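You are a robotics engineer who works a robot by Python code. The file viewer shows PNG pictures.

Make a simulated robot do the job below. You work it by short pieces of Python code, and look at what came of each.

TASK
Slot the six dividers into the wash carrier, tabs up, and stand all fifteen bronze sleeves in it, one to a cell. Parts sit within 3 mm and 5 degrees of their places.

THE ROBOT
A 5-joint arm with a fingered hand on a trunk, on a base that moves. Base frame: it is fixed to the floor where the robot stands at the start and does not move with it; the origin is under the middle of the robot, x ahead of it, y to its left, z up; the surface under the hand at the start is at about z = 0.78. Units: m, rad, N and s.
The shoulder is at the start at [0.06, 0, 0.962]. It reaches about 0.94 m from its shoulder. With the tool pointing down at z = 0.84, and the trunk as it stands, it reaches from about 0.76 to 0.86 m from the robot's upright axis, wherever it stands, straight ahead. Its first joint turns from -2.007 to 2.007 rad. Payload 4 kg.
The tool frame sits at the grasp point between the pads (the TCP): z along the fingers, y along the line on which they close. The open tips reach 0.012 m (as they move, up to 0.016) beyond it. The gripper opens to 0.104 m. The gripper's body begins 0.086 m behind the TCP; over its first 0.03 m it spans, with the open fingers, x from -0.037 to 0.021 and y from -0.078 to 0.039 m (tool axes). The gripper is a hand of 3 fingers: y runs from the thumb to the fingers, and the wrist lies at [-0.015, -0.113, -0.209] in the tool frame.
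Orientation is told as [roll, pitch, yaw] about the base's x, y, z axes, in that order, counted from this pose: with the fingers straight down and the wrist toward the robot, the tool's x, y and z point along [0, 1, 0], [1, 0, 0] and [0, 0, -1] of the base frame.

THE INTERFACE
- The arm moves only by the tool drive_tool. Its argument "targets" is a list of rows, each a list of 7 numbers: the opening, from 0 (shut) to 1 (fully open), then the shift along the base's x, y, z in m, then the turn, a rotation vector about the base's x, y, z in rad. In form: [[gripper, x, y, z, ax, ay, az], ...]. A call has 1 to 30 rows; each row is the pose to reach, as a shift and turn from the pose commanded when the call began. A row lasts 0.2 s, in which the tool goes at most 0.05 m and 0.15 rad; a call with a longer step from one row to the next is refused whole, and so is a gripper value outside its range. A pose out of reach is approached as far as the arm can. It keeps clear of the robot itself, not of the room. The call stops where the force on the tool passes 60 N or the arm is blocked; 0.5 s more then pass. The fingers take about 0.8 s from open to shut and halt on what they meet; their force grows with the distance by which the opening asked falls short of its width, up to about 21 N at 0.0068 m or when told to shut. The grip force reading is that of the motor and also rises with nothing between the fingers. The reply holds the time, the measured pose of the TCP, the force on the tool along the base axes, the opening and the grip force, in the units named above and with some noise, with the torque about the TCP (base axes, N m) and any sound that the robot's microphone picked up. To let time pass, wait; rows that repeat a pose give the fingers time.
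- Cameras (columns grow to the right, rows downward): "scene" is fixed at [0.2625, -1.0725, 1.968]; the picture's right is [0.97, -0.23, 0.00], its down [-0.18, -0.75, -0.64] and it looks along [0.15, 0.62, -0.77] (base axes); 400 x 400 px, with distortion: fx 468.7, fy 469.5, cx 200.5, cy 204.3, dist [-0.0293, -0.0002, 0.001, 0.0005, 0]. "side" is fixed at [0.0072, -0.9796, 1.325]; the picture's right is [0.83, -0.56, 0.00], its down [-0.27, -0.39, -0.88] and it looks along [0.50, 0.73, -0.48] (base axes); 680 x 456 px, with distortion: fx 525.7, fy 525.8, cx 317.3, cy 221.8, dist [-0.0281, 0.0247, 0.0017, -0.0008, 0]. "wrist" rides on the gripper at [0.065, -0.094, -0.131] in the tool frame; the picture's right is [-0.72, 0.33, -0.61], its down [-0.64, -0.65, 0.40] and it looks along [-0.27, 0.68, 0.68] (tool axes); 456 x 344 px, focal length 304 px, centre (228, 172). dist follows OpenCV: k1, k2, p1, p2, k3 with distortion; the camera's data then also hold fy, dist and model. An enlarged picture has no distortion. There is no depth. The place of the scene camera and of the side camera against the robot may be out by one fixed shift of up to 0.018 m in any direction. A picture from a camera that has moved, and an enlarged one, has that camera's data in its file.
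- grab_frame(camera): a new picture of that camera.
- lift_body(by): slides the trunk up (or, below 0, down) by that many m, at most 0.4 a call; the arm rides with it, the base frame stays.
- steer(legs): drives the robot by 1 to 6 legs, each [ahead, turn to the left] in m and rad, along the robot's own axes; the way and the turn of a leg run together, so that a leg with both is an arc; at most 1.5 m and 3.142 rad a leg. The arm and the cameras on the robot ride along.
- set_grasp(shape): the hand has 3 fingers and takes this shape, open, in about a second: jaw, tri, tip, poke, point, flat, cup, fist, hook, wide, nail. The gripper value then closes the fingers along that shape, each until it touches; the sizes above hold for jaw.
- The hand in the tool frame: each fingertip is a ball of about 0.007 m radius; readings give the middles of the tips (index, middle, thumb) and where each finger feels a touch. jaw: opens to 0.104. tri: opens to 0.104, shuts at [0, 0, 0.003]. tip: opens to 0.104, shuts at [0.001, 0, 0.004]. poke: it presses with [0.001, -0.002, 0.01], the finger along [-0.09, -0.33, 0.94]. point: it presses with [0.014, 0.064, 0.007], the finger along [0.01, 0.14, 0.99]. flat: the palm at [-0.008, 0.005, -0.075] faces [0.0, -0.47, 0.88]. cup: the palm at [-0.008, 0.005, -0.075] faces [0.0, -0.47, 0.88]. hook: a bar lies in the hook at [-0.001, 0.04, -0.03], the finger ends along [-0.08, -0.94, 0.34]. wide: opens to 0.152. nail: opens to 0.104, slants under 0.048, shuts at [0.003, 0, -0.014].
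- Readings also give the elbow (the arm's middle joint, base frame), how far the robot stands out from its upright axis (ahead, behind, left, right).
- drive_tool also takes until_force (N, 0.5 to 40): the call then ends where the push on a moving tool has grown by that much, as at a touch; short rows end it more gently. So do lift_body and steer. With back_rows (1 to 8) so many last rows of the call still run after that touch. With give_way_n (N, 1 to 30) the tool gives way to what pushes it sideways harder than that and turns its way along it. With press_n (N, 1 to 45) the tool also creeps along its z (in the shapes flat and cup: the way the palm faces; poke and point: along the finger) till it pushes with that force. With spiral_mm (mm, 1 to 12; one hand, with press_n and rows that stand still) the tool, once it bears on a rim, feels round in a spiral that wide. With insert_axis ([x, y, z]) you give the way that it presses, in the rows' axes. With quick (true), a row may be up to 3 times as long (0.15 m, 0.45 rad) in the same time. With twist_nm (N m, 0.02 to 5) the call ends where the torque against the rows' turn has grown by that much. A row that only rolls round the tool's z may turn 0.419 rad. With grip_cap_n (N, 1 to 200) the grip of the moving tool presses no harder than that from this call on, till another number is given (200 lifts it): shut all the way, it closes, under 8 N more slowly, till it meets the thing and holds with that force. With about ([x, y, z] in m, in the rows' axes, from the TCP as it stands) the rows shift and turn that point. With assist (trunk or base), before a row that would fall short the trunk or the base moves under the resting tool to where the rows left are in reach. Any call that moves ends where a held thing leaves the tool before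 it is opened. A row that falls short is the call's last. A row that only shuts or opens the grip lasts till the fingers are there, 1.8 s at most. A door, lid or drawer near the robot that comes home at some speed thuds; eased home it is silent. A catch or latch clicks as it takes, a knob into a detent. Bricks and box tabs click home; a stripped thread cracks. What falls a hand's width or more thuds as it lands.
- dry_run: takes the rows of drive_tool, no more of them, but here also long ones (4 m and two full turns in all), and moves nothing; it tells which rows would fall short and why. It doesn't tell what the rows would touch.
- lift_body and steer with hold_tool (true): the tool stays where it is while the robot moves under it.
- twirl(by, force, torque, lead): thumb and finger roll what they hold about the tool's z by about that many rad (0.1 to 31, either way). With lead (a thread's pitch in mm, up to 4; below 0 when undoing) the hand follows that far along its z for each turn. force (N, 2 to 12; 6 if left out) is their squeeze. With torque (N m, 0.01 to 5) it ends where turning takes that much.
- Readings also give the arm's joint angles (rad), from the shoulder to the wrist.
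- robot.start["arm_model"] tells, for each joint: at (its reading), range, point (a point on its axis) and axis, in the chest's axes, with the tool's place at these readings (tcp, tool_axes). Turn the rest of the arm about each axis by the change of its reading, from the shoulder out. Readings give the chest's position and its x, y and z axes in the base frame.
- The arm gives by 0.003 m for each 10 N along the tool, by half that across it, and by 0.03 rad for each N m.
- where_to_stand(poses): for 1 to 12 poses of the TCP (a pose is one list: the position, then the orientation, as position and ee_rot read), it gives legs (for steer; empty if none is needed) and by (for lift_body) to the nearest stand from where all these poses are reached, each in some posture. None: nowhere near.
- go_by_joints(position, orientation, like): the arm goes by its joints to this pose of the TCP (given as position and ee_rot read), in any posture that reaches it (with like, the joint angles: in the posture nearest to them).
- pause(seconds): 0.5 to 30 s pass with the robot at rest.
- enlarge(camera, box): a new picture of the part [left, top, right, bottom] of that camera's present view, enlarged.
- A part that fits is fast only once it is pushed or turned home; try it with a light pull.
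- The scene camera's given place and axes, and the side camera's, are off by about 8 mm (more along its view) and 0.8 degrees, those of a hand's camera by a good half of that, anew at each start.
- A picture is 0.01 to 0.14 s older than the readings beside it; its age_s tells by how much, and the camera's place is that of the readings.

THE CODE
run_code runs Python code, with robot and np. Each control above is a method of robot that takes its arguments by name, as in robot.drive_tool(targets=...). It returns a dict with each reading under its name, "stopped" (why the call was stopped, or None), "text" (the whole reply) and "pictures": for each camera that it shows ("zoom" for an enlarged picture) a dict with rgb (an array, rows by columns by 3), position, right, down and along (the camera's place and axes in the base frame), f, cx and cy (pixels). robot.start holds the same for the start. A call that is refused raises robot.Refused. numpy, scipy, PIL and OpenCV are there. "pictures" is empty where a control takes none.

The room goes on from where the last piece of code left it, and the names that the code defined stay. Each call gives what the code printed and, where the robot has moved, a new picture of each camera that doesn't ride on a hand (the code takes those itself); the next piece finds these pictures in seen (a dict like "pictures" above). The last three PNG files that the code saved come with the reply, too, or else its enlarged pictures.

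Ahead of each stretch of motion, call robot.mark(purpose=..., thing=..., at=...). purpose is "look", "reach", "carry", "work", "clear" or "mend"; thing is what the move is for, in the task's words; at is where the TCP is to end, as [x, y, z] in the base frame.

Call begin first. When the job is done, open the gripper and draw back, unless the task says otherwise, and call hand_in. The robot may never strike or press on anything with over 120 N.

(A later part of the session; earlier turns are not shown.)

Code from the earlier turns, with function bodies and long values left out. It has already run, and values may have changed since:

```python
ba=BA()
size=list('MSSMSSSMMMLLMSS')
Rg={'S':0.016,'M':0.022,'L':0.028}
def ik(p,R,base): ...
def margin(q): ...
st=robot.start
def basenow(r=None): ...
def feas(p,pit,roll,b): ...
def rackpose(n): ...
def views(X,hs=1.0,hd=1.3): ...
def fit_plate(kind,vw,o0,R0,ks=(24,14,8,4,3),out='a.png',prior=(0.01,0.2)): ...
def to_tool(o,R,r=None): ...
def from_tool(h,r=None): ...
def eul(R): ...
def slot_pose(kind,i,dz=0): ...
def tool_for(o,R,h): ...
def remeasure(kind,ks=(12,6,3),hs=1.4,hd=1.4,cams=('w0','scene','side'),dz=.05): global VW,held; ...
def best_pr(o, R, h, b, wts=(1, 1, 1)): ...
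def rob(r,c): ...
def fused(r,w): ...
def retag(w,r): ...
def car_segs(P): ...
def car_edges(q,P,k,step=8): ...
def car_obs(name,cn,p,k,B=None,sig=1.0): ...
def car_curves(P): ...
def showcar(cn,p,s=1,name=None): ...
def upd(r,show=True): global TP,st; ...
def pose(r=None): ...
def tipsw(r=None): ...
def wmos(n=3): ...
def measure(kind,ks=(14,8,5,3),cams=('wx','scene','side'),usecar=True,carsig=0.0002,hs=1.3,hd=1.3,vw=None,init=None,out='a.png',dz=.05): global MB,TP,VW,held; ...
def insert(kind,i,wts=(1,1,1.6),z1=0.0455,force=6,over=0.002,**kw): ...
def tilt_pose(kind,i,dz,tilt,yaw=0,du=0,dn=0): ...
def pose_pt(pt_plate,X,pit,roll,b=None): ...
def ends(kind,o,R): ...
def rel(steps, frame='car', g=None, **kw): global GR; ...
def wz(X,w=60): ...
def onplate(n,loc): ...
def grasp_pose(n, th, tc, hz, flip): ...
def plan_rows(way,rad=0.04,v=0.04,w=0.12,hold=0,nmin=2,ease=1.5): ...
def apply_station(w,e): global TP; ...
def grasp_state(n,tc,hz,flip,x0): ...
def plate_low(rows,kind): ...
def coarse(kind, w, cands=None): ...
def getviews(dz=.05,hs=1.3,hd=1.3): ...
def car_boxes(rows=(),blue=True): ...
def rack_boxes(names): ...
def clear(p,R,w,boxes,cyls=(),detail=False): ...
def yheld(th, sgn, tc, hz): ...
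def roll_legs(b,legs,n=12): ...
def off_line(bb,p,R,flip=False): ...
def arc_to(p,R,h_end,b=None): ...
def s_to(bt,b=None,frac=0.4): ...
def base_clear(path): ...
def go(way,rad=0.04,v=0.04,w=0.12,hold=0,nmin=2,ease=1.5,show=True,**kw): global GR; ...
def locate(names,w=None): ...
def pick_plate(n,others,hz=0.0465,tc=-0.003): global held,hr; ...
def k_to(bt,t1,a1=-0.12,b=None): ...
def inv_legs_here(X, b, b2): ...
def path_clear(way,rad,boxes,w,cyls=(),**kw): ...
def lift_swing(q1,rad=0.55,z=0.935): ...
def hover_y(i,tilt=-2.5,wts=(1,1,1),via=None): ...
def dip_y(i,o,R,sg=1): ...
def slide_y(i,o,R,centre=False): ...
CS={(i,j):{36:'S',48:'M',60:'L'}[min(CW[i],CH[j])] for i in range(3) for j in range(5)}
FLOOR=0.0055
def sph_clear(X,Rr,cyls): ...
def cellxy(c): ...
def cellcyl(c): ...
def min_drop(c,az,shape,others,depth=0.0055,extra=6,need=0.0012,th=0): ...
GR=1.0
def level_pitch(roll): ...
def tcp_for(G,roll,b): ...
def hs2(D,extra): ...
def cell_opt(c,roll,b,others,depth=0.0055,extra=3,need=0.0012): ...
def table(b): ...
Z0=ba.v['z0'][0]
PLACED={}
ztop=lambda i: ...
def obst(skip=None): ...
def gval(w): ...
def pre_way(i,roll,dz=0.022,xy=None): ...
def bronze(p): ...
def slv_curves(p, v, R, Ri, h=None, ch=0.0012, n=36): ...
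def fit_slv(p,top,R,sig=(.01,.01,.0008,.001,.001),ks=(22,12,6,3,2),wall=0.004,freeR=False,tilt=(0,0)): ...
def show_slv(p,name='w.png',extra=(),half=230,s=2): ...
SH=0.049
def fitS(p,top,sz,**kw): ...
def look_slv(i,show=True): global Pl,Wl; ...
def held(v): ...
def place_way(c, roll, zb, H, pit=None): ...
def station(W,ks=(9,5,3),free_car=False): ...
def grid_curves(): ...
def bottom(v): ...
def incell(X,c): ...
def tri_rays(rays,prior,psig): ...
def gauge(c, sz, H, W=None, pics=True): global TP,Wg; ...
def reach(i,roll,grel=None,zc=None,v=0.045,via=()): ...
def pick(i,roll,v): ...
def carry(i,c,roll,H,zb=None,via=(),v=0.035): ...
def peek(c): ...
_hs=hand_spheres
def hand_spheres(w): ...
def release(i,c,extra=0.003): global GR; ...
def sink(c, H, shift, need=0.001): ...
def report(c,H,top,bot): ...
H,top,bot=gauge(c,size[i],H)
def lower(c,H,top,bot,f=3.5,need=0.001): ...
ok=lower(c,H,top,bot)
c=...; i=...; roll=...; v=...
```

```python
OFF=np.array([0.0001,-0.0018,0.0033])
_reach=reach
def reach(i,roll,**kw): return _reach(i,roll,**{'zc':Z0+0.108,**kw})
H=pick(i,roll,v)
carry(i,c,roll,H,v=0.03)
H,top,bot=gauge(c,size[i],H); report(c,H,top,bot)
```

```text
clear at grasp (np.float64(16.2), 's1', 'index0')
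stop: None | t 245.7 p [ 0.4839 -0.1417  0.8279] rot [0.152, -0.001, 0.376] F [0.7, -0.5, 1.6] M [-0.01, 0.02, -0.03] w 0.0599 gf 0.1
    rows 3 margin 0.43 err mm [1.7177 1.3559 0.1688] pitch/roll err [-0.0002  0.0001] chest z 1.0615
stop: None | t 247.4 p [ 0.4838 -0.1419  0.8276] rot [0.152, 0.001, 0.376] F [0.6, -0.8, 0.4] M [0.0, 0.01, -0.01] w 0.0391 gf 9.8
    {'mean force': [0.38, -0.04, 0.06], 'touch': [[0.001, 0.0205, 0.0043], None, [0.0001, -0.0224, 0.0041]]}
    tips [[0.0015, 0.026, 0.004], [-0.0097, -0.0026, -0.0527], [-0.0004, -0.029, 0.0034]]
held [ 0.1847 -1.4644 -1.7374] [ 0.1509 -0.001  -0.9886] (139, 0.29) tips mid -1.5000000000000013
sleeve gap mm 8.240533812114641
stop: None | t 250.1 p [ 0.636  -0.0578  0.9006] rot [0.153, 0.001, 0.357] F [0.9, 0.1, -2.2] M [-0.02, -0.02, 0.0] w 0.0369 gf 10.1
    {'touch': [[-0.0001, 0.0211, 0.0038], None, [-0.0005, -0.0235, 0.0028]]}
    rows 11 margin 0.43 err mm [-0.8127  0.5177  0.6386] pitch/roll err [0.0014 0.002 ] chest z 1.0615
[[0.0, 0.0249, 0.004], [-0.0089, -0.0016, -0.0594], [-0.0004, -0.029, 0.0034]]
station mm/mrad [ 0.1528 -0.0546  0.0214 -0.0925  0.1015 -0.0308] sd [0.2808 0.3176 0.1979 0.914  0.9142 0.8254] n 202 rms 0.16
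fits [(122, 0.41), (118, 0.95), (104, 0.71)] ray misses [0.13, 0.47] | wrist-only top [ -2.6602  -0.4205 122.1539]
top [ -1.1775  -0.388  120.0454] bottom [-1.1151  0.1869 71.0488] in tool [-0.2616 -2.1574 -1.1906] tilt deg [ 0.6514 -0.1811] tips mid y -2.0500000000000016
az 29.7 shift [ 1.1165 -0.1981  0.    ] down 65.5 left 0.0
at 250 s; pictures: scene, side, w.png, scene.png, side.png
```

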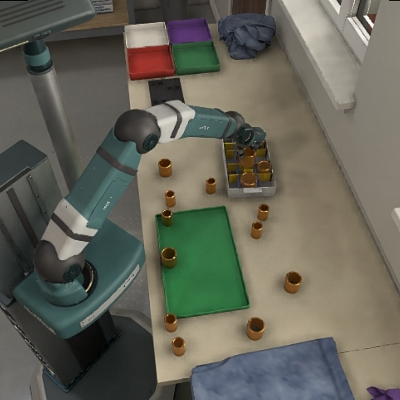

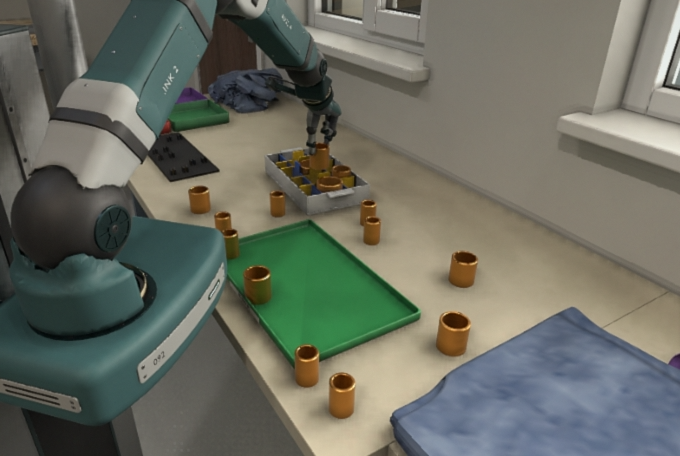

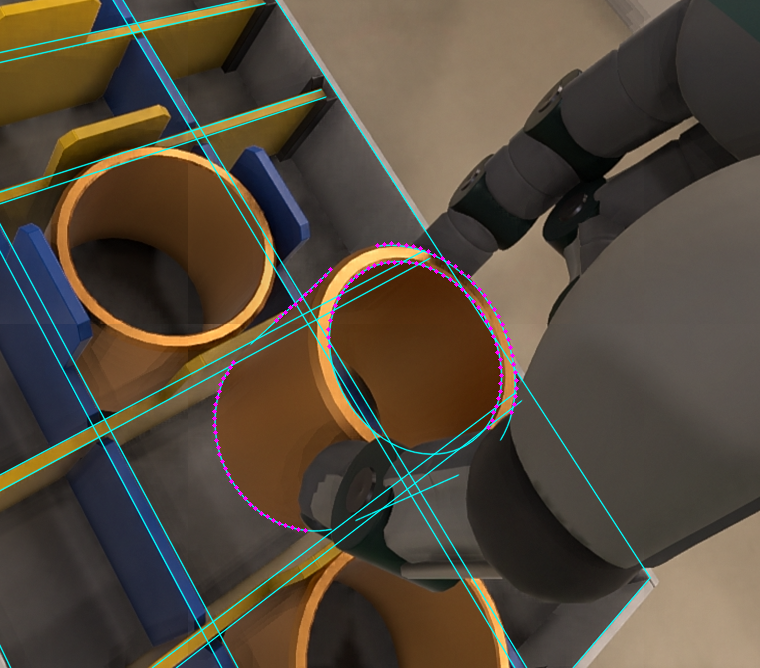

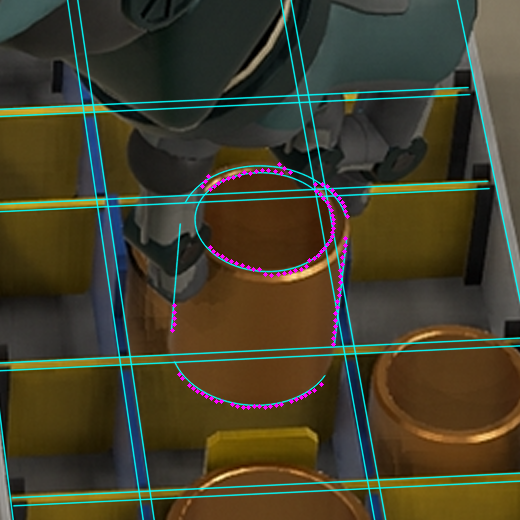

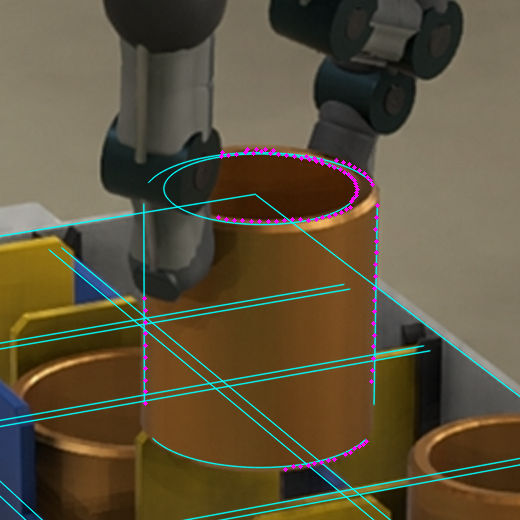

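```python
def finish_and_next(i,c,H,top,bot,nxt):
    ok=lower(c,H,top,bot); peek(c); print('down ok',ok)
    if not ok: return None
    release(i,c); assert np.abs(st['wrist_force']).max()<3.5 and st['grip_force']<2
    if nxt is None: return None
    reach(nxt[0],nxt[1]); v,q=look_slv(nxt[0]); return v
v=finish_and_next(i,c,H,top,bot,(9,-0.35))
if v is not None: i=9; roll=-0.35; c=(2,2)
```

```text
shift [ 1.1165 -0.1981  0.    ] down 65.5 left 0.0
stop: None | t 253.3 p [ 0.6375 -0.058   0.8356] rot [0.153, 0.002, 0.355] F [0.6, -0.9, -1.6] M [0.01, -0.01, 0.0] w 0.0369 gf 9.2
    {'touch': [[-0.0001, 0.0214, 0.0043], None, [0.0004, -0.0236, 0.0032]]}
went down 64.5 [[0.0, 0.0249, 0.004], [-0.0089, -0.0016, -0.0594], [-0.0004, -0.029, 0.0034]]
down ok True
stop: None | t 254.8 p [ 0.6375 -0.0589  0.8364] rot [0.153, 0.002, 0.355] F [-0.2, -0.5, 0.1] M [-0.05, -0.02, 0.01] w 0.0472 gf 0.1
   tips [[-0.0001, 0.0301, 0.005], [-0.0092, -0.0039, -0.0471], [-0.0007, -0.032, 0.0022]]
clear (np.float64(13.5), 's9', 'thumb0')
stop: None | t 258.0 p [ 0.6445 -0.4923  0.8497] rot [-0.217, 0.006, 0.195] F [-0.4, 0.3, 0.4] M [0.0, 0.03, 0.02] w 0.0599 gf 0.1
    rows 14 margin 0.52 err mm [-0.5441  0.8806  0.0596] pitch/roll err [ 0.0041 -0.0019] chest z 1.0615
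sleeve 9 [ 0.6422 -0.4931  0.8304] (130, 0.28) shift mm [-1.1391  1.0177 -0.3226] Ri 18.258504504304426
at 258 s; pictures: scene, side, side.png, w.png
```

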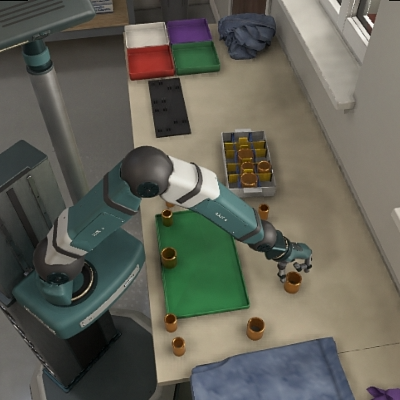

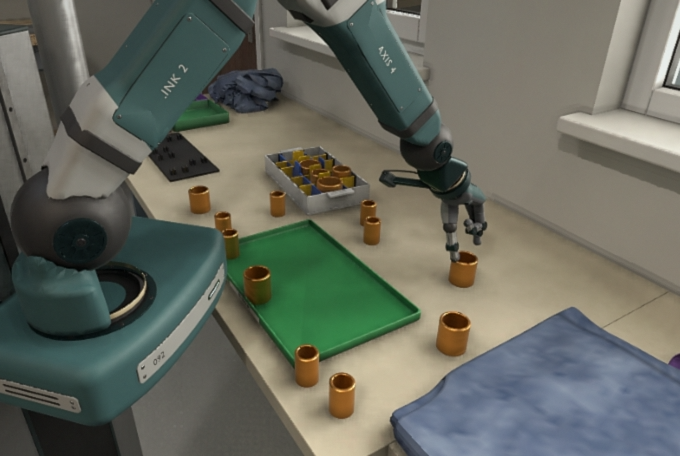

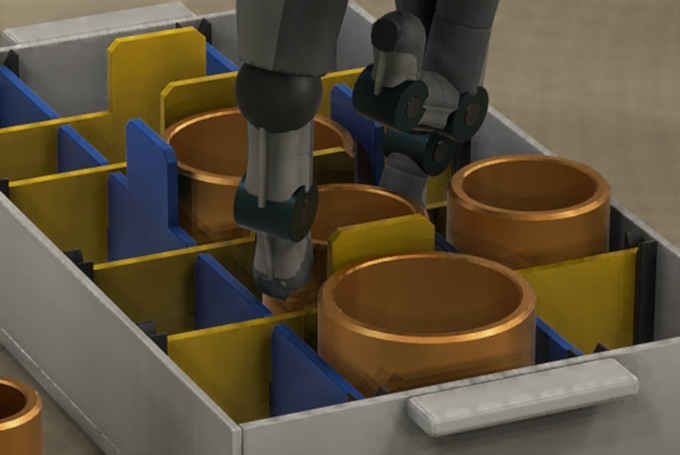

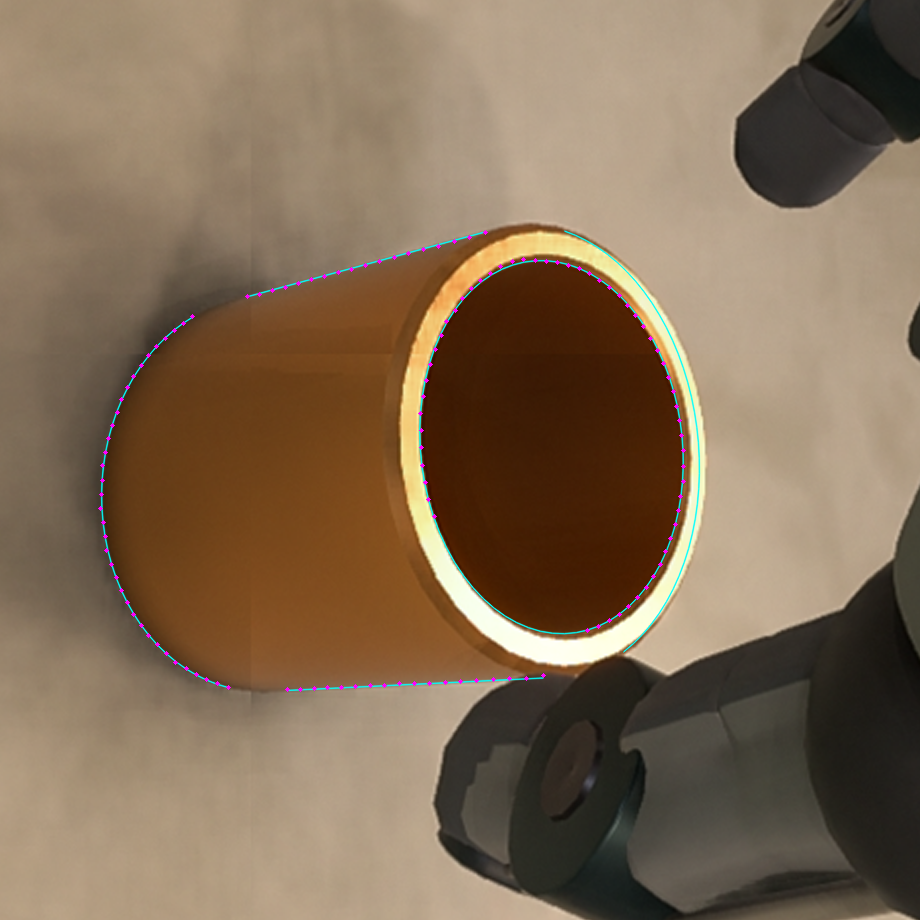

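```python
H=pick(i,roll,v)
carry(i,c,roll,H)
H,top,bot=gauge(c,size[i],H); report(c,H,top,bot)
```

```text
clear at grasp (np.float64(117.3), 's12', 'thumb0')
stop: None | t 259.0 p [ 0.6442 -0.4916  0.8275] rot [-0.22, -0.004, 0.196] F [-1.0, 0.2, 0.5] M [-0.03, 0.04, 0.0] w 0.0599 gf 0.1
    rows 3 margin 0.69 err mm [ 0.3242  0.5964 -0.1881] pitch/roll err [-0.0045 -0.0023] chest z 1.0615
stop: None | t 260.3 p [ 0.6441 -0.4917  0.8275] rot [-0.22, -0.004, 0.196] F [-0.3, -0.4, -0.3] M [0.0, -0.06, -0.01] w 0.0388 gf 9.7
    {'mean force': [-0.16, -0.08, -0.06], 'touch': [[0.0009, 0.0209, 0.0038], None, [-0.0003, -0.0241, 0.0034]]}
    tips [[0.0, 0.025, 0.0043], [-0.0095, -0.0039, -0.0498], [-0.0003, -0.0292, 0.0031]]
held [-1.6223 -2.1078 -1.809 ] [-0.2199  0.0048 -0.9755] (130, 0.25) tips mid -2.0999999999999996
sleeve gap mm 8.256667136683154
stop: None | t 264.5 p [ 0.7013 -0.0101  0.8985] rot [-0.213, 0.003, 0.863] F [0.2, -0.3, -1.5] M [-0.01, -0.02, 0.0] w 0.0376 gf 10.2
    {'touch': [[0.001, 0.0207, 0.0036], None, [-0.0001, -0.0235, 0.0027]]}
    rows 18 margin 0.48 err mm [-0.4408 -0.6469 -1.113 ] pitch/roll err [0.004  0.0061] chest z 1.0615
[[0.0, 0.025, 0.0043], [-0.0092, -0.0028, -0.0582], [-0.0003, -0.0292, 0.0031]]
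station mm/mrad [ 0.3724  0.0967  0.0467 -0.1382 -0.215   0.3338] sd [0.3067 0.2844 0.273  0.9306 0.8902 0.7803] n 172 rms 0.21
fits [(132, 0.28), (127, 0.67), (121, 0.51)] ray misses [0.17, 0.1, 0.56] | wrist-only top [ -0.1471  -0.0204 119.1245]
top [  0.2572   0.0289 118.9352] bottom [-0.7193 -0.0878 69.9451] in tool [-1.2663 -1.7575 -1.8605] tilt deg [0.0506 1.1488] tips mid y -2.0999999999999996
az 58.8 shift [ 0.4292 -0.0171  0.    ] down 60.3 left 4.2
at 265 s; pictures: scene, side, w.png, scene.png, side.png
```

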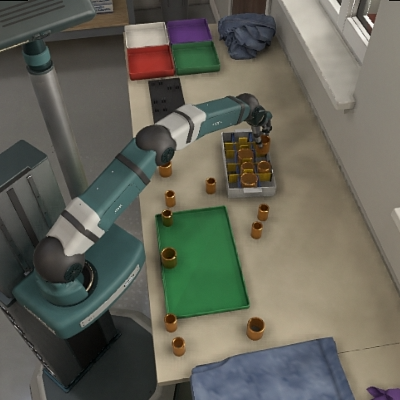

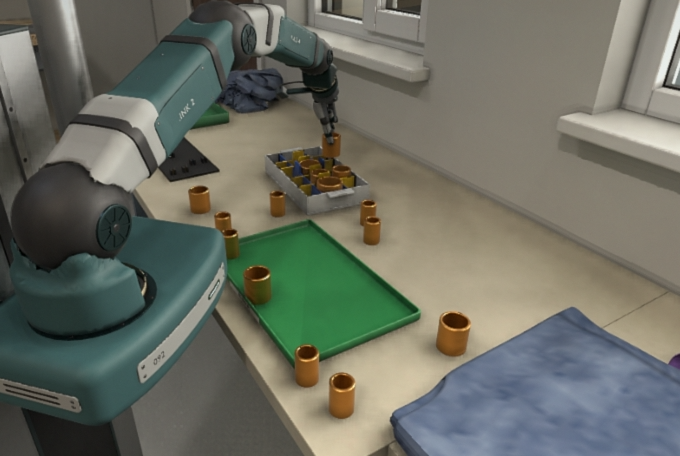

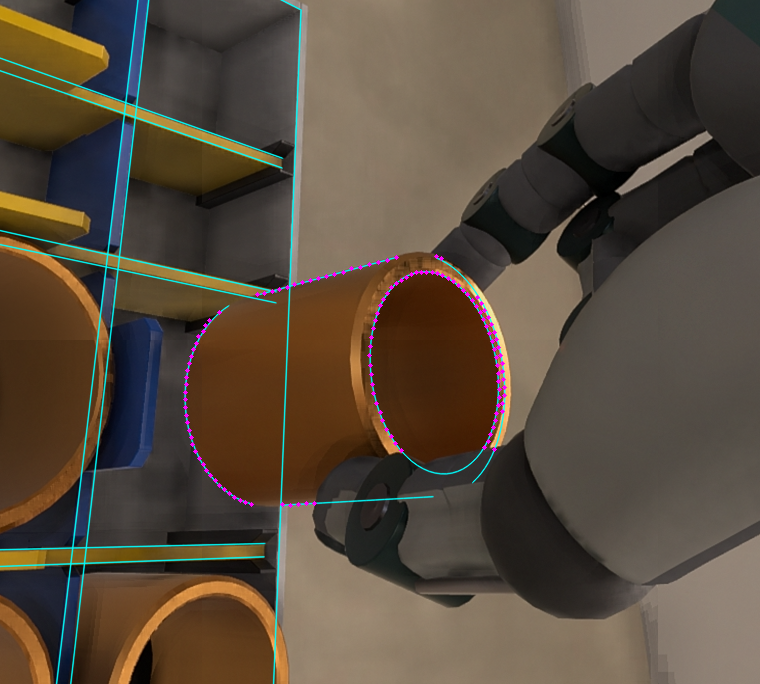

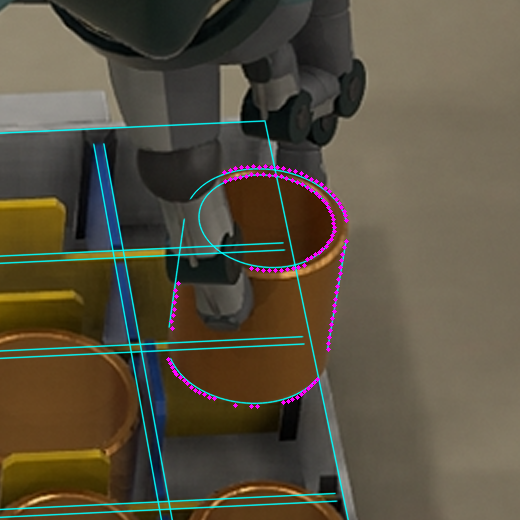

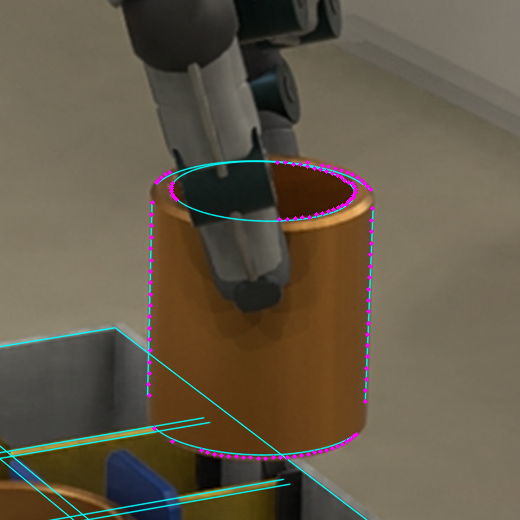

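```python
v=finish_and_next(i,c,H,top,bot,(12,-0.13))
if v is not None: i=12; roll=-0.13; c=(2,0)
```

```text
shift [ 0.4292 -0.0171  0.    ] down 60.3 left 4.2
stop: None | t 267.7 p [ 0.7029 -0.0101  0.8395] rot [-0.213, 0.003, 0.863] F [0.4, -0.4, -2.1] M [-0.01, 0.02, -0.02] w 0.0376 gf 10.4
    {'touch': [[0.0012, 0.021, 0.0041], None, [-0.0002, -0.0234, 0.0027]]}
went down 58.5 [[0.0, 0.025, 0.0043], [-0.0092, -0.0028, -0.0582], [-0.0003, -0.0292, 0.0031]]
down ok True
stop: None | t 269.2 p [ 0.7027 -0.0107  0.8395] rot [-0.213, 0.001, 0.863] F [0.0, -0.6, 0.4] M [0.01, 0.01, 0.01] w 0.0459 gf 0.0
   tips [[-0.0004, 0.03, 0.0036], [-0.0096, -0.0036, -0.0475], [-0.0002, -0.0324, 0.0026]]
clear (np.float64(13.5), 's12', 'thumb0')
stop: None | t 273.2 p [ 0.502  -0.6029  0.8497] rot [-0.081, -0.002, -0.259] F [-0.6, -0.6, -0.2] M [0.03, 0.04, -0.01] w 0.0608 gf 0.1
    rows 18 margin 0.29 err mm [-1.2224  0.7298 -0.0368] pitch/roll err [-0.0023 -0.0017] chest z 1.0615
sleeve 12 [ 0.5002 -0.6026  0.8304] (147, 0.28) shift mm [-1.2894  0.7415 -0.364 ] Ri 18.256953730515246
at 273 s; pictures: scene, side, side.png, w.png
```

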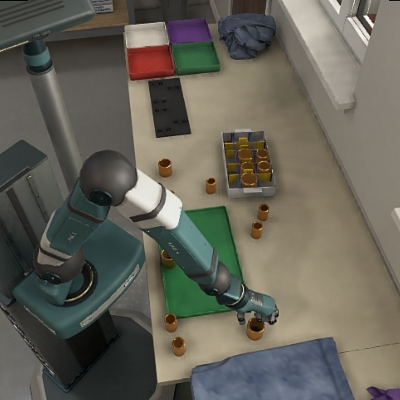

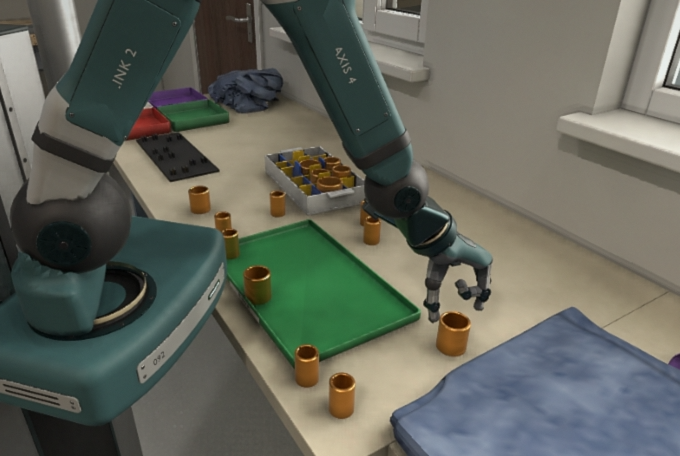

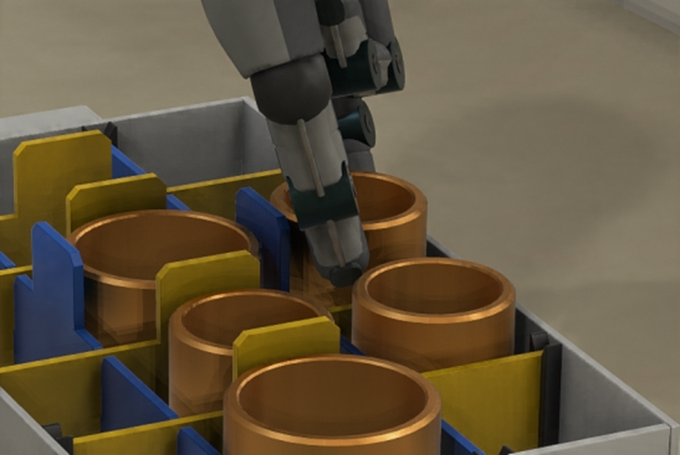

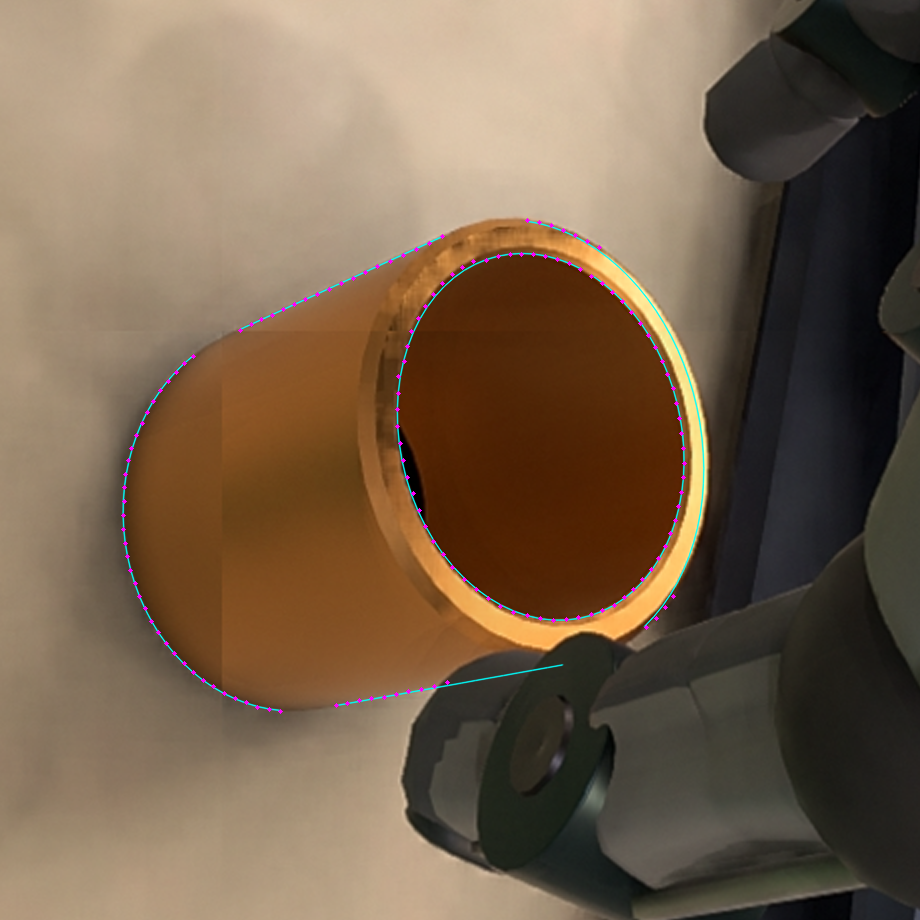

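```python
H=pick(i,roll,v)
carry(i,c,roll,H,zb=0.064)
H,top,bot=gauge(c,size[i],H); report(c,H,top,bot)
```

```text
clear at grasp (np.float64(146.6), 's14', 'thumb0')
stop: None | t 274.2 p [ 0.5031 -0.6034  0.8274] rot [-0.081, -0.002, -0.259] F [1.0, -0.2, 0.2] M [0.01, -0.02, 0.0] w 0.0608 gf 0.1
    rows 3 margin 0.28 err mm [ 1.1121 -0.4945 -0.3059] pitch/roll err [-0.0018 -0.0022] chest z 1.0615
stop: None | t 275.9 p [ 0.5029 -0.6033  0.8274] rot [-0.081, -0.001, -0.259] F [0.0, 0.2, 0.1] M [0.01, 0.02, 0.02] w 0.0374 gf 10.2
    {'mean force': [0.08, -0.1, -0.14], 'touch': [[-0.0006, 0.0201, 0.0038], None, [-0.0001, -0.0237, 0.0023]]}
    tips [[0.0003, 0.0249, 0.0042], [-0.009, -0.0037, -0.052], [-0.0001, -0.0286, 0.0032]]
held [-0.6647 -2.2845 -1.8321] [-0.0799  0.0006 -0.9968] (129, 0.26) tips mid -1.850000000000001
sleeve gap mm 11.80772463814691
stop: None | t 280.3 p [ 0.6841 -0.1229  0.8927] rot [-0.076, 0.002, 0.561] F [0.1, -1.2, -2.7] M [0.03, -0.02, 0.02] w 0.0379 gf 9.6
    {'touch': [[0.0001, 0.0215, 0.0045], None, [-0.001, -0.0233, 0.0037]]}
    rows 19 margin 0.29 err mm [-0.0693 -0.1292 -0.1676] pitch/roll err [0.0009 0.0034] chest z 1.0615
[[0.0003, 0.0249, 0.0042], [-0.0088, -0.0039, -0.0574], [-0.0004, -0.0295, 0.0029]]
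station mm/mrad [ 0.9609  0.3691 -0.0301  0.0937 -0.1422 -0.2113] sd [0.2946 0.2614 0.3067 0.9016 0.976  0.818 ] n 126 rms 0.28
fits [(132, 0.27), (120, 0.47), (97, 0.27)] ray misses [0.09, 0.12, 0.44] | wrist-only top [ -0.0117   0.1967 113.8576]
top [  1.1696   0.1712 112.5443] bottom [ 0.9401 -0.0988 63.5456] in tool [-0.9331 -2.2098 -1.5362] tilt deg [-0.2679  0.316 ] tips mid y -2.3
az 41.5 shift [-0.9927  0.1812  0.    ] down 53.3 left 4.8
at 280 s; pictures: scene, side, w.png, scene.png, side.png
```

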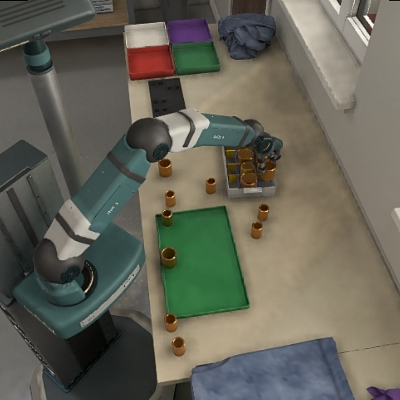

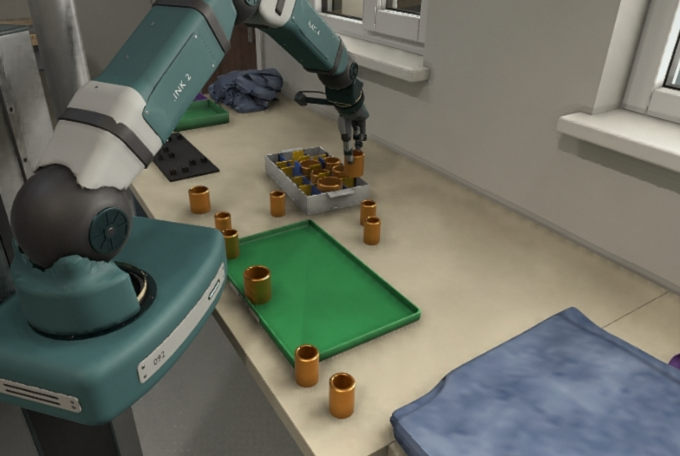

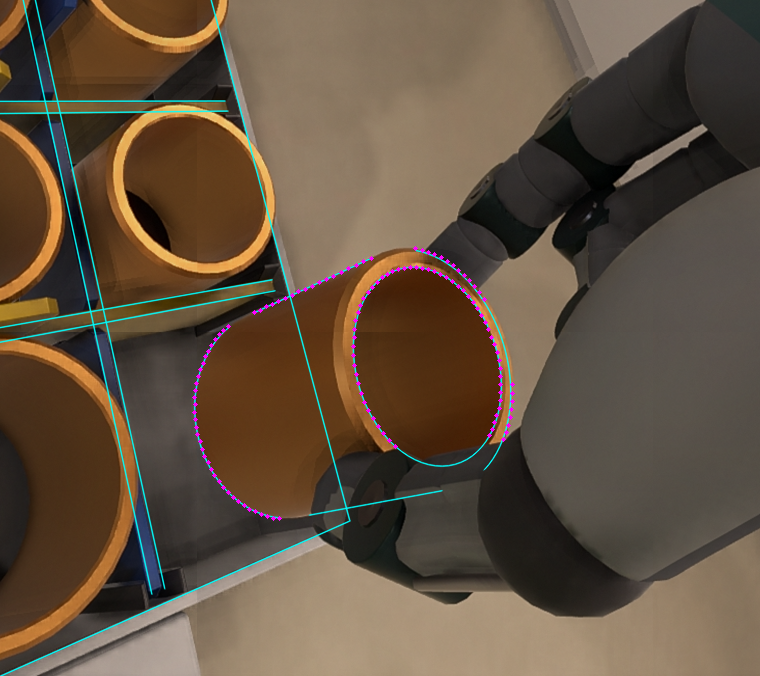

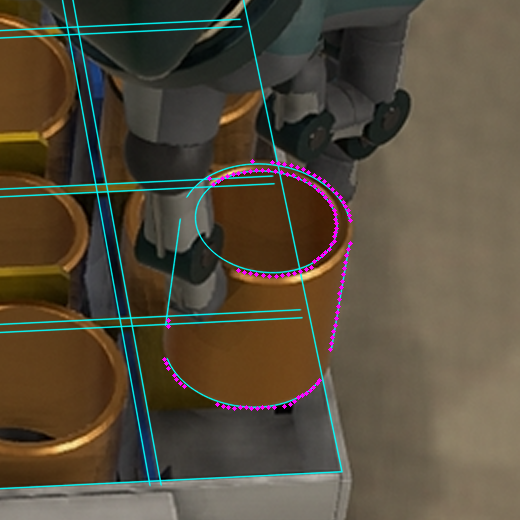

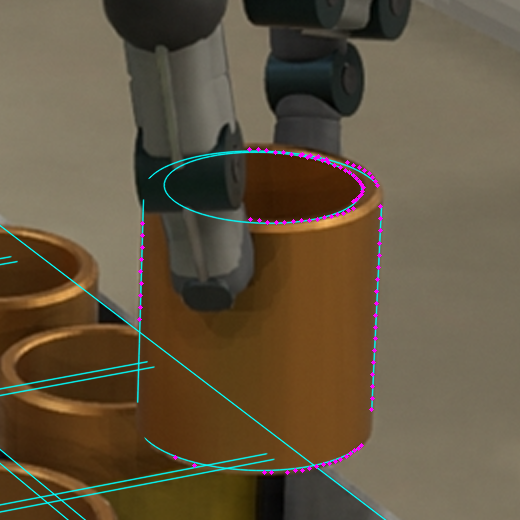

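```python
def best(c,b,others,rolls=np.arange(-0.8,0.51,0.1),ztool=-0.0016):
    D=Rg[CS[c]]*2000; a=[hand_spheres(w) for w in(D-6,D+3)]; X0=np.vstack([s[0] for s in a]); Rr=np.concatenate([s[1] for s in a]); kp=X0[:,2]>-0.06; X0=X0[kp]; Rr=Rr[kp]; out=[]
    cy=[cellcyl(o) for o in others if o!=c]
    for ro in rolls:
        G=np.r_[cellxy(c),Z0+FLOOR+SH-0.0033+ztool]; p,pit,R=tcp_for(G,ro,b); X=(X0+[0,-0.001,0])@R.T+p; q,_,ok=ik(p+[0,0,.07],R,b); drs=[]
        for jx in(0,-.001,.001):
            for dr in np.arange(0,30,.5):
                if sph_clear(X+[0,0,dr/1000]+R[:,0]*jx,Rr,cy)>0.001: break
            drs.append(dr)
        out.append('%.2f: %.0f/%.0f q1 %.2f%s'%(ro,drs[0],max(drs),q[0],'' if ok and margin(q)>.02 else ' X'))
    print(c,' | '.join(out))
now=list(PLACED)+[(2,0)]; b=basenow()
best((0,2),b,now); best((0,1),b,now); best((0,1),b,now+[(0,2),(0,0)]); best((0,0),b,now); best((0,0),b,now+[(0,1)]); best((0,2),b,now+[(0,1)]); best((0,3),b,now+[(0,2)]); best((0,4),b,now)
for j in(1,2,5,6):
    print(j,[(ro,round(ik(*(lambda e:(np.array(e[:3]),feas(e[:3],e[3],e[4],b)))(pre_way(j,ro,0)),b)[0][0],2)) for ro in(-.7,-.5,-.3,0,.3)])
```

```text
(0, 2) -0.80: 1/2 q1 -1.60 | -0.70: 1/2 q1 -1.60 | -0.60: 1/2 q1 -1.59 | -0.50: 4/6 q1 -1.58 | -0.40: 6/6 q1 -1.58 | -0.30: 6/6 q1 -1.57 | -0.20: 16/18 q1 -1.57 | -0.10: 19/20 q1 -1.56 | -0.00: 20/21 q1 -1.56 | 0.10: 22/22 q1 -1.55 | 0.20: 22/22 q1 -1.55 | 0.30: 22/22 q1 -1.54 | 0.40: 22/22 q1 -1.54 | 0.50: 22/22 q1 -1.53
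(0, 1) -0.80: 2/2 q1 -1.55 | -0.70: 2/2 q1 -1.54 | -0.60: 3/4 q1 -1.54 | -0.50: 6/6 q1 -1.53 | -0.40: 6/6 q1 -1.52 | -0.30: 6/6 q1 -1.52 | -0.20: 6/6 q1 -1.51 | -0.10: 6/6 q1 -1.50 | -0.00: 6/6 q1 -1.50 | 0.10: 6/6 q1 -1.49 | 0.20: 6/6 q1 -1.49 | 0.30: 6/6 q1 -1.48 | 0.40: 6/8 q1 -1.48 | 0.50: 9/10 q1 -1.47
(0, 1) -0.80: 2/2 q1 -1.55 | -0.70: 2/2 q1 -1.54 | -0.60: 3/4 q1 -1.54 | -0.50: 6/6 q1 -1.53 | -0.40: 6/6 q1 -1.52 | -0.30: 6/6 q1 -1.52 | -0.20: 6/6 q1 -1.51 | -0.10: 6/6 q1 -1.50 | -0.00: 6/6 q1 -1.50 | 0.10: 6/6 q1 -1.49 | 0.20: 6/6 q1 -1.49 | 0.30: 6/6 q1 -1.48 | 0.40: 6/8 q1 -1.48 | 0.50: 9/10 q1 -1.47
(0, 0) -0.80: 6/6 q1 -1.48 | -0.70: 5/5 q1 -1.48 | -0.60: 4/4 q1 -1.47 | -0.50: 4/4 q1 -1.47 | -0.40: 4/6 q1 -1.46 | -0.30: 6/6 q1 -1.45 | -0.20: 6/6 q1 -1.45 | -0.10: 6/6 q1 -1.44 | -0.00: 6/8 q1 -1.43 | 0.10: 10/11 q1 -1.43 | 0.20: 12/12 q1 -1.42 | 0.30: 12/13 q1 -1.42 | 0.40: 13/14 q1 -1.41 | 0.50: 13/14 q1 -1.41
(0, 0) -0.80: 6/6 q1 -1.48 | -0.70: 5/5 q1 -1.48 | -0.60: 4/4 q1 -1.47 | -0.50: 4/4 q1 -1.47 | -0.40: 4/6 q1 -1.46 | -0.30: 6/6 q1 -1.45 | -0.20: 6/6 q1 -1.45 | -0.10: 6/6 q1 -1.44 | -0.00: 6/8 q1 -1.43 | 0.10: 10/11 q1 -1.43 | 0.20: 12/12 q1 -1.42 | 0.30: 12/13 q1 -1.42 | 0.40: 13/14 q1 -1.41 | 0.50: 13/14 q1 -1.41
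(0, 2) -0.80: 1/2 q1 -1.60 | -0.70: 1/2 q1 -1.60 | -0.60: 1/2 q1 -1.59 | -0.50: 4/6 q1 -1.58 | -0.40: 6/6 q1 -1.58 | -0.30: 6/6 q1 -1.57 | -0.20: 16/18 q1 -1.57 | -0.10: 19/20 q1 -1.56 | -0.00: 20/21 q1 -1.56 | 0.10: 22/22 q1 -1.55 | 0.20: 22/22 q1 -1.55 | 0.30: 22/22 q1 -1.54 | 0.40: 22/22 q1 -1.54 | 0.50: 22/22 q1 -1.53
(0, 3) -0.80: 1/2 q1 -1.65 | -0.70: 2/2 q1 -1.64 | -0.60: 2/2 q1 -1.64 | -0.50: 2/4 q1 -1.63 | -0.40: 5/6 q1 -1.62 | -0.30: 6/6 q1 -1.62 | -0.20: 6/6 q1 -1.61 | -0.10: 6/6 q1 -1.61 | -0.00: 6/6 q1 -1.60 | 0.10: 6/6 q1 -1.60 | 0.20: 6/6 q1 -1.59 | 0.30: 6/6 q1 -1.59 | 0.40: 6/6 q1 -1.58 | 0.50: 6/6 q1 -1.58
(0, 4) -0.80: 5/6 q1 -1.68 | -0.70: 5/6 q1 -1.68 | -0.60: 5/6 q1 -1.67 | -0.50: 5/6 q1 -1.66 | -0.40: 5/6 q1 -1.66 | -0.30: 6/6 q1 -1.65 | -0.20: 6/6 q1 -1.65 | -0.10: 6/6 q1 -1.64 | -0.00: 6/6 q1 -1.64 | 0.10: 6/6 q1 -1.63 | 0.20: 6/6 q1 -1.63 | 0.30: 6/6 q1 -1.62 | 0.40: 6/6 q1 -1.62 | 0.50: 6/6 q1 -1.62
1 [(-0.7, np.float64(-1.58)), (-0.5, np.float64(-1.56)), (-0.3, np.float64(-1.55)), (0, np.float64(-1.53)), (0.3, np.float64(-1.51))]
2 [(-0.7, np.float64(-1.74)), (-0.5, np.float64(-1.72)), (-0.3, np.float64(-1.7)), (0, np.float64(-1.67)), (0.3, np.float64(-1.65))]
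5 [(-0.7, np.float64(-1.25)), (-0.5, np.float64(-1.23)), (-0.3, np.float64(-1.22)), (0, np.float64(-1.2)), (0.3, np.float64(-1.18))]
6 [(-0.7, np.float64(-1.17)), (-0.5, np.float64(-1.15)), (-0.3, np.float64(-1.14)), (0, np.float64(-1.12)), (0.3, np.float64(-1.1))]
at 280 s; pictures: none, as the robot has not moved
```

```python
v=finish_and_next(i,c,H,top,bot,(5,-0.65))
if v is not None: i=5; roll=-0.65; c=(0,2)
```

```text
shift [-0.9927  0.1812  0.    ] down 53.3 left 4.8
stop: None | t 282.9 p [ 0.6836 -0.1221  0.8394] rot [-0.076, 0.002, 0.561] F [-0.3, -0.2, -2.3] M [0.02, 0.01, 0.01] w 0.0379 gf 9.9
    {'touch': [[0.0, 0.0204, 0.0043], None, [-0.001, -0.0242, 0.0026]]}
went down 54.2 [[0.0003, 0.0249, 0.0042], [-0.0088, -0.0039, -0.0574], [-0.0004, -0.0295, 0.0029]]
down ok True
stop: None | t 284.6 p [ 0.6834 -0.1219  0.8417] rot [-0.076, 0.0, 0.562] F [-1.4, 0.0, 0.2] M [-0.03, 0.03, 0.03] w 0.0471 gf 0.0
   tips [[-0.0004, 0.0295, 0.0043], [-0.0092, -0.0033, -0.0481], [0.0008, -0.0318, 0.0027]]
clear (np.float64(13.4), 's5', 'thumb0')
stop: None | t 286.7 p [ 0.6371 -0.2345  0.8488] rot [-0.429, 0.0, 0.87] F [0.1, -0.4, -0.3] M [0.04, 0.0, 0.0] w 0.0471 gf 0.1
    rows 8 margin 0.61 err mm [-0.4864 -0.4092 -0.6723] pitch/roll err [-0.0006 -0.0027] chest z 1.0615
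sleeve 5 [ 0.6363 -0.2358  0.8307] (162, 0.24) shift mm [-1.0712  0.5476 -0.0352] Ri 12.227053801737156
at 287 s; pictures: scene, side, side.png, w.png
```

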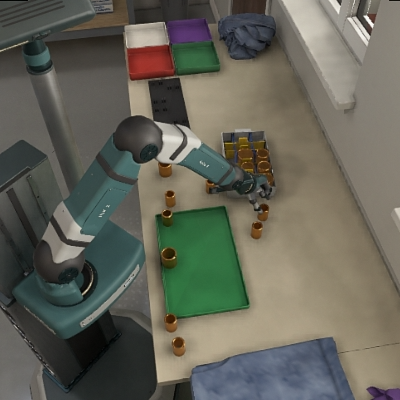

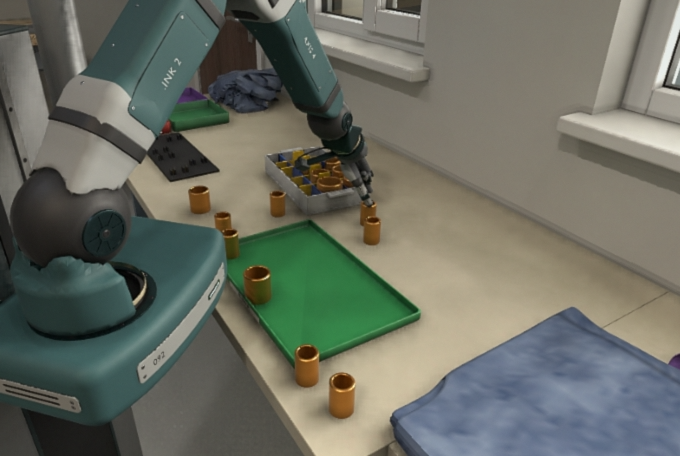

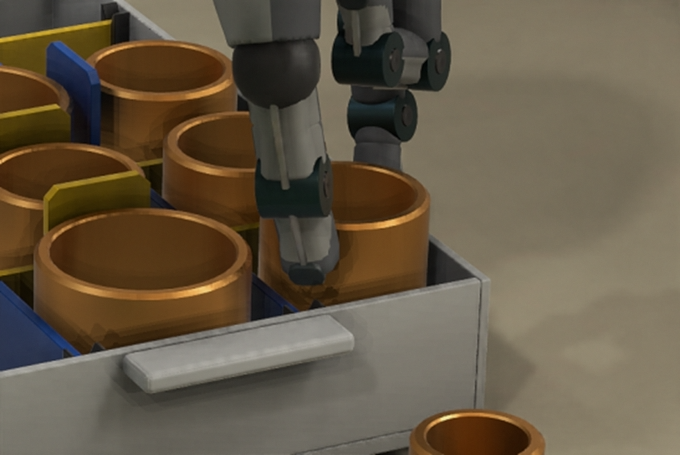

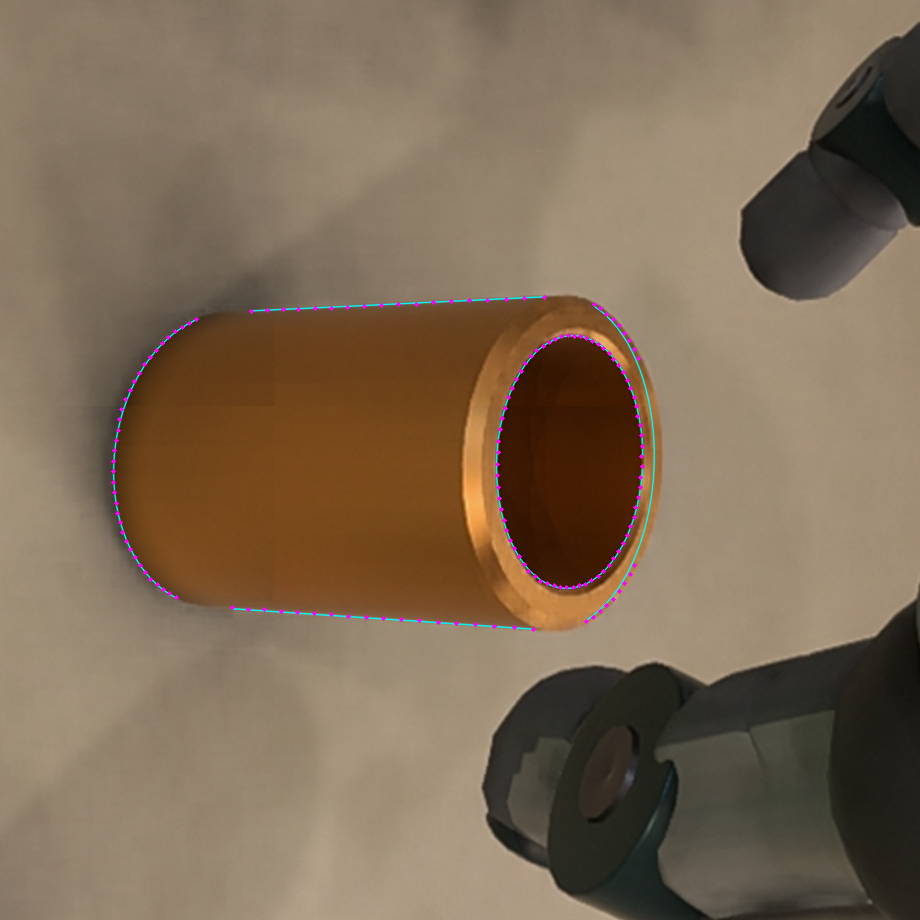

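```python
H=pick(i,roll,v)
carry(i,c,roll,H,v=0.03)
H,top,bot=gauge(c,size[i],H); report(c,H,top,bot)
```

```text
clear at grasp (np.float64(19.3), 's6', 'thumb0')
stop: None | t 287.7 p [ 0.6373 -0.2339  0.8277] rot [-0.429, -0.002, 0.87] F [-0.1, -0.1, 0.1] M [-0.01, -0.01, -0.01] w 0.0471 gf 0.1
    rows 3 margin 0.71 err mm [ 0.8044 -0.344   0.1903] pitch/roll err [-0.0009 -0.0003] chest z 1.0615
stop: None | t 289.4 p [ 0.6371 -0.2337  0.8275] rot [-0.429, 0.0, 0.87] F [-0.3, -0.1, 0.8] M [0.01, 0.02, 0.01] w 0.0261 gf 10.2
    {'mean force': [0.07, 0.3, 0.06], 'touch': [[0.0005, 0.0152, 0.0047], None, [-0.0006, -0.0186, 0.0028]]}
    tips [[0.0002, 0.0195, 0.0042], [-0.0086, -0.0041, -0.0532], [0.0002, -0.0225, 0.0031]]
held [-1.9737 -1.8142 -1.487 ] [-0.4174  0.0006 -0.9087] (128, 0.26) tips mid -1.4999999999999996
sleeve gap mm 8.260918413720393
stop: None | t 292.5 p [0.594  0.008  0.8999] rot [-0.424, 0.002, 1.214] F [0.2, 0.3, -1.1] M [0.02, 0.01, -0.01] w 0.026 gf 10.3
    {'touch': [[0.0004, 0.0152, 0.0043], None, [0.0001, -0.018, 0.003]]}
    rows 13 margin 0.36 err mm [0.044  0.2014 0.2997] pitch/roll err [0.0028 0.005 ] chest z 1.0615
[[0.0002, 0.0195, 0.0042], [-0.0087, -0.0025, -0.0578], [0.0002, -0.0225, 0.0031]]
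station mm/mrad [ 1.5174  0.4124 -0.7678  0.538   0.5182 -0.7316] sd [0.4323 0.4559 0.418  0.9282 0.9083 0.9227] n 100 rms 0.33
fits [(130, 0.38), (112, 0.48), (89, 0.73)] ray misses [0.01, 0.06, 0.07] | wrist-only top [  1.24     0.4737 119.4936]
top [  1.6216   0.6629 119.1583] bottom [ 0.8164  0.2278 70.1669] in tool [-1.9635 -1.9438 -1.1352] tilt deg [-0.3493  1.0117] tips mid y -1.4999999999999996
az 78.9 shift [-1.1021 -0.182   0.    ] down 64.8 left -0.1
at 293 s; pictures: scene, side, w.png, scene.png, side.png
```

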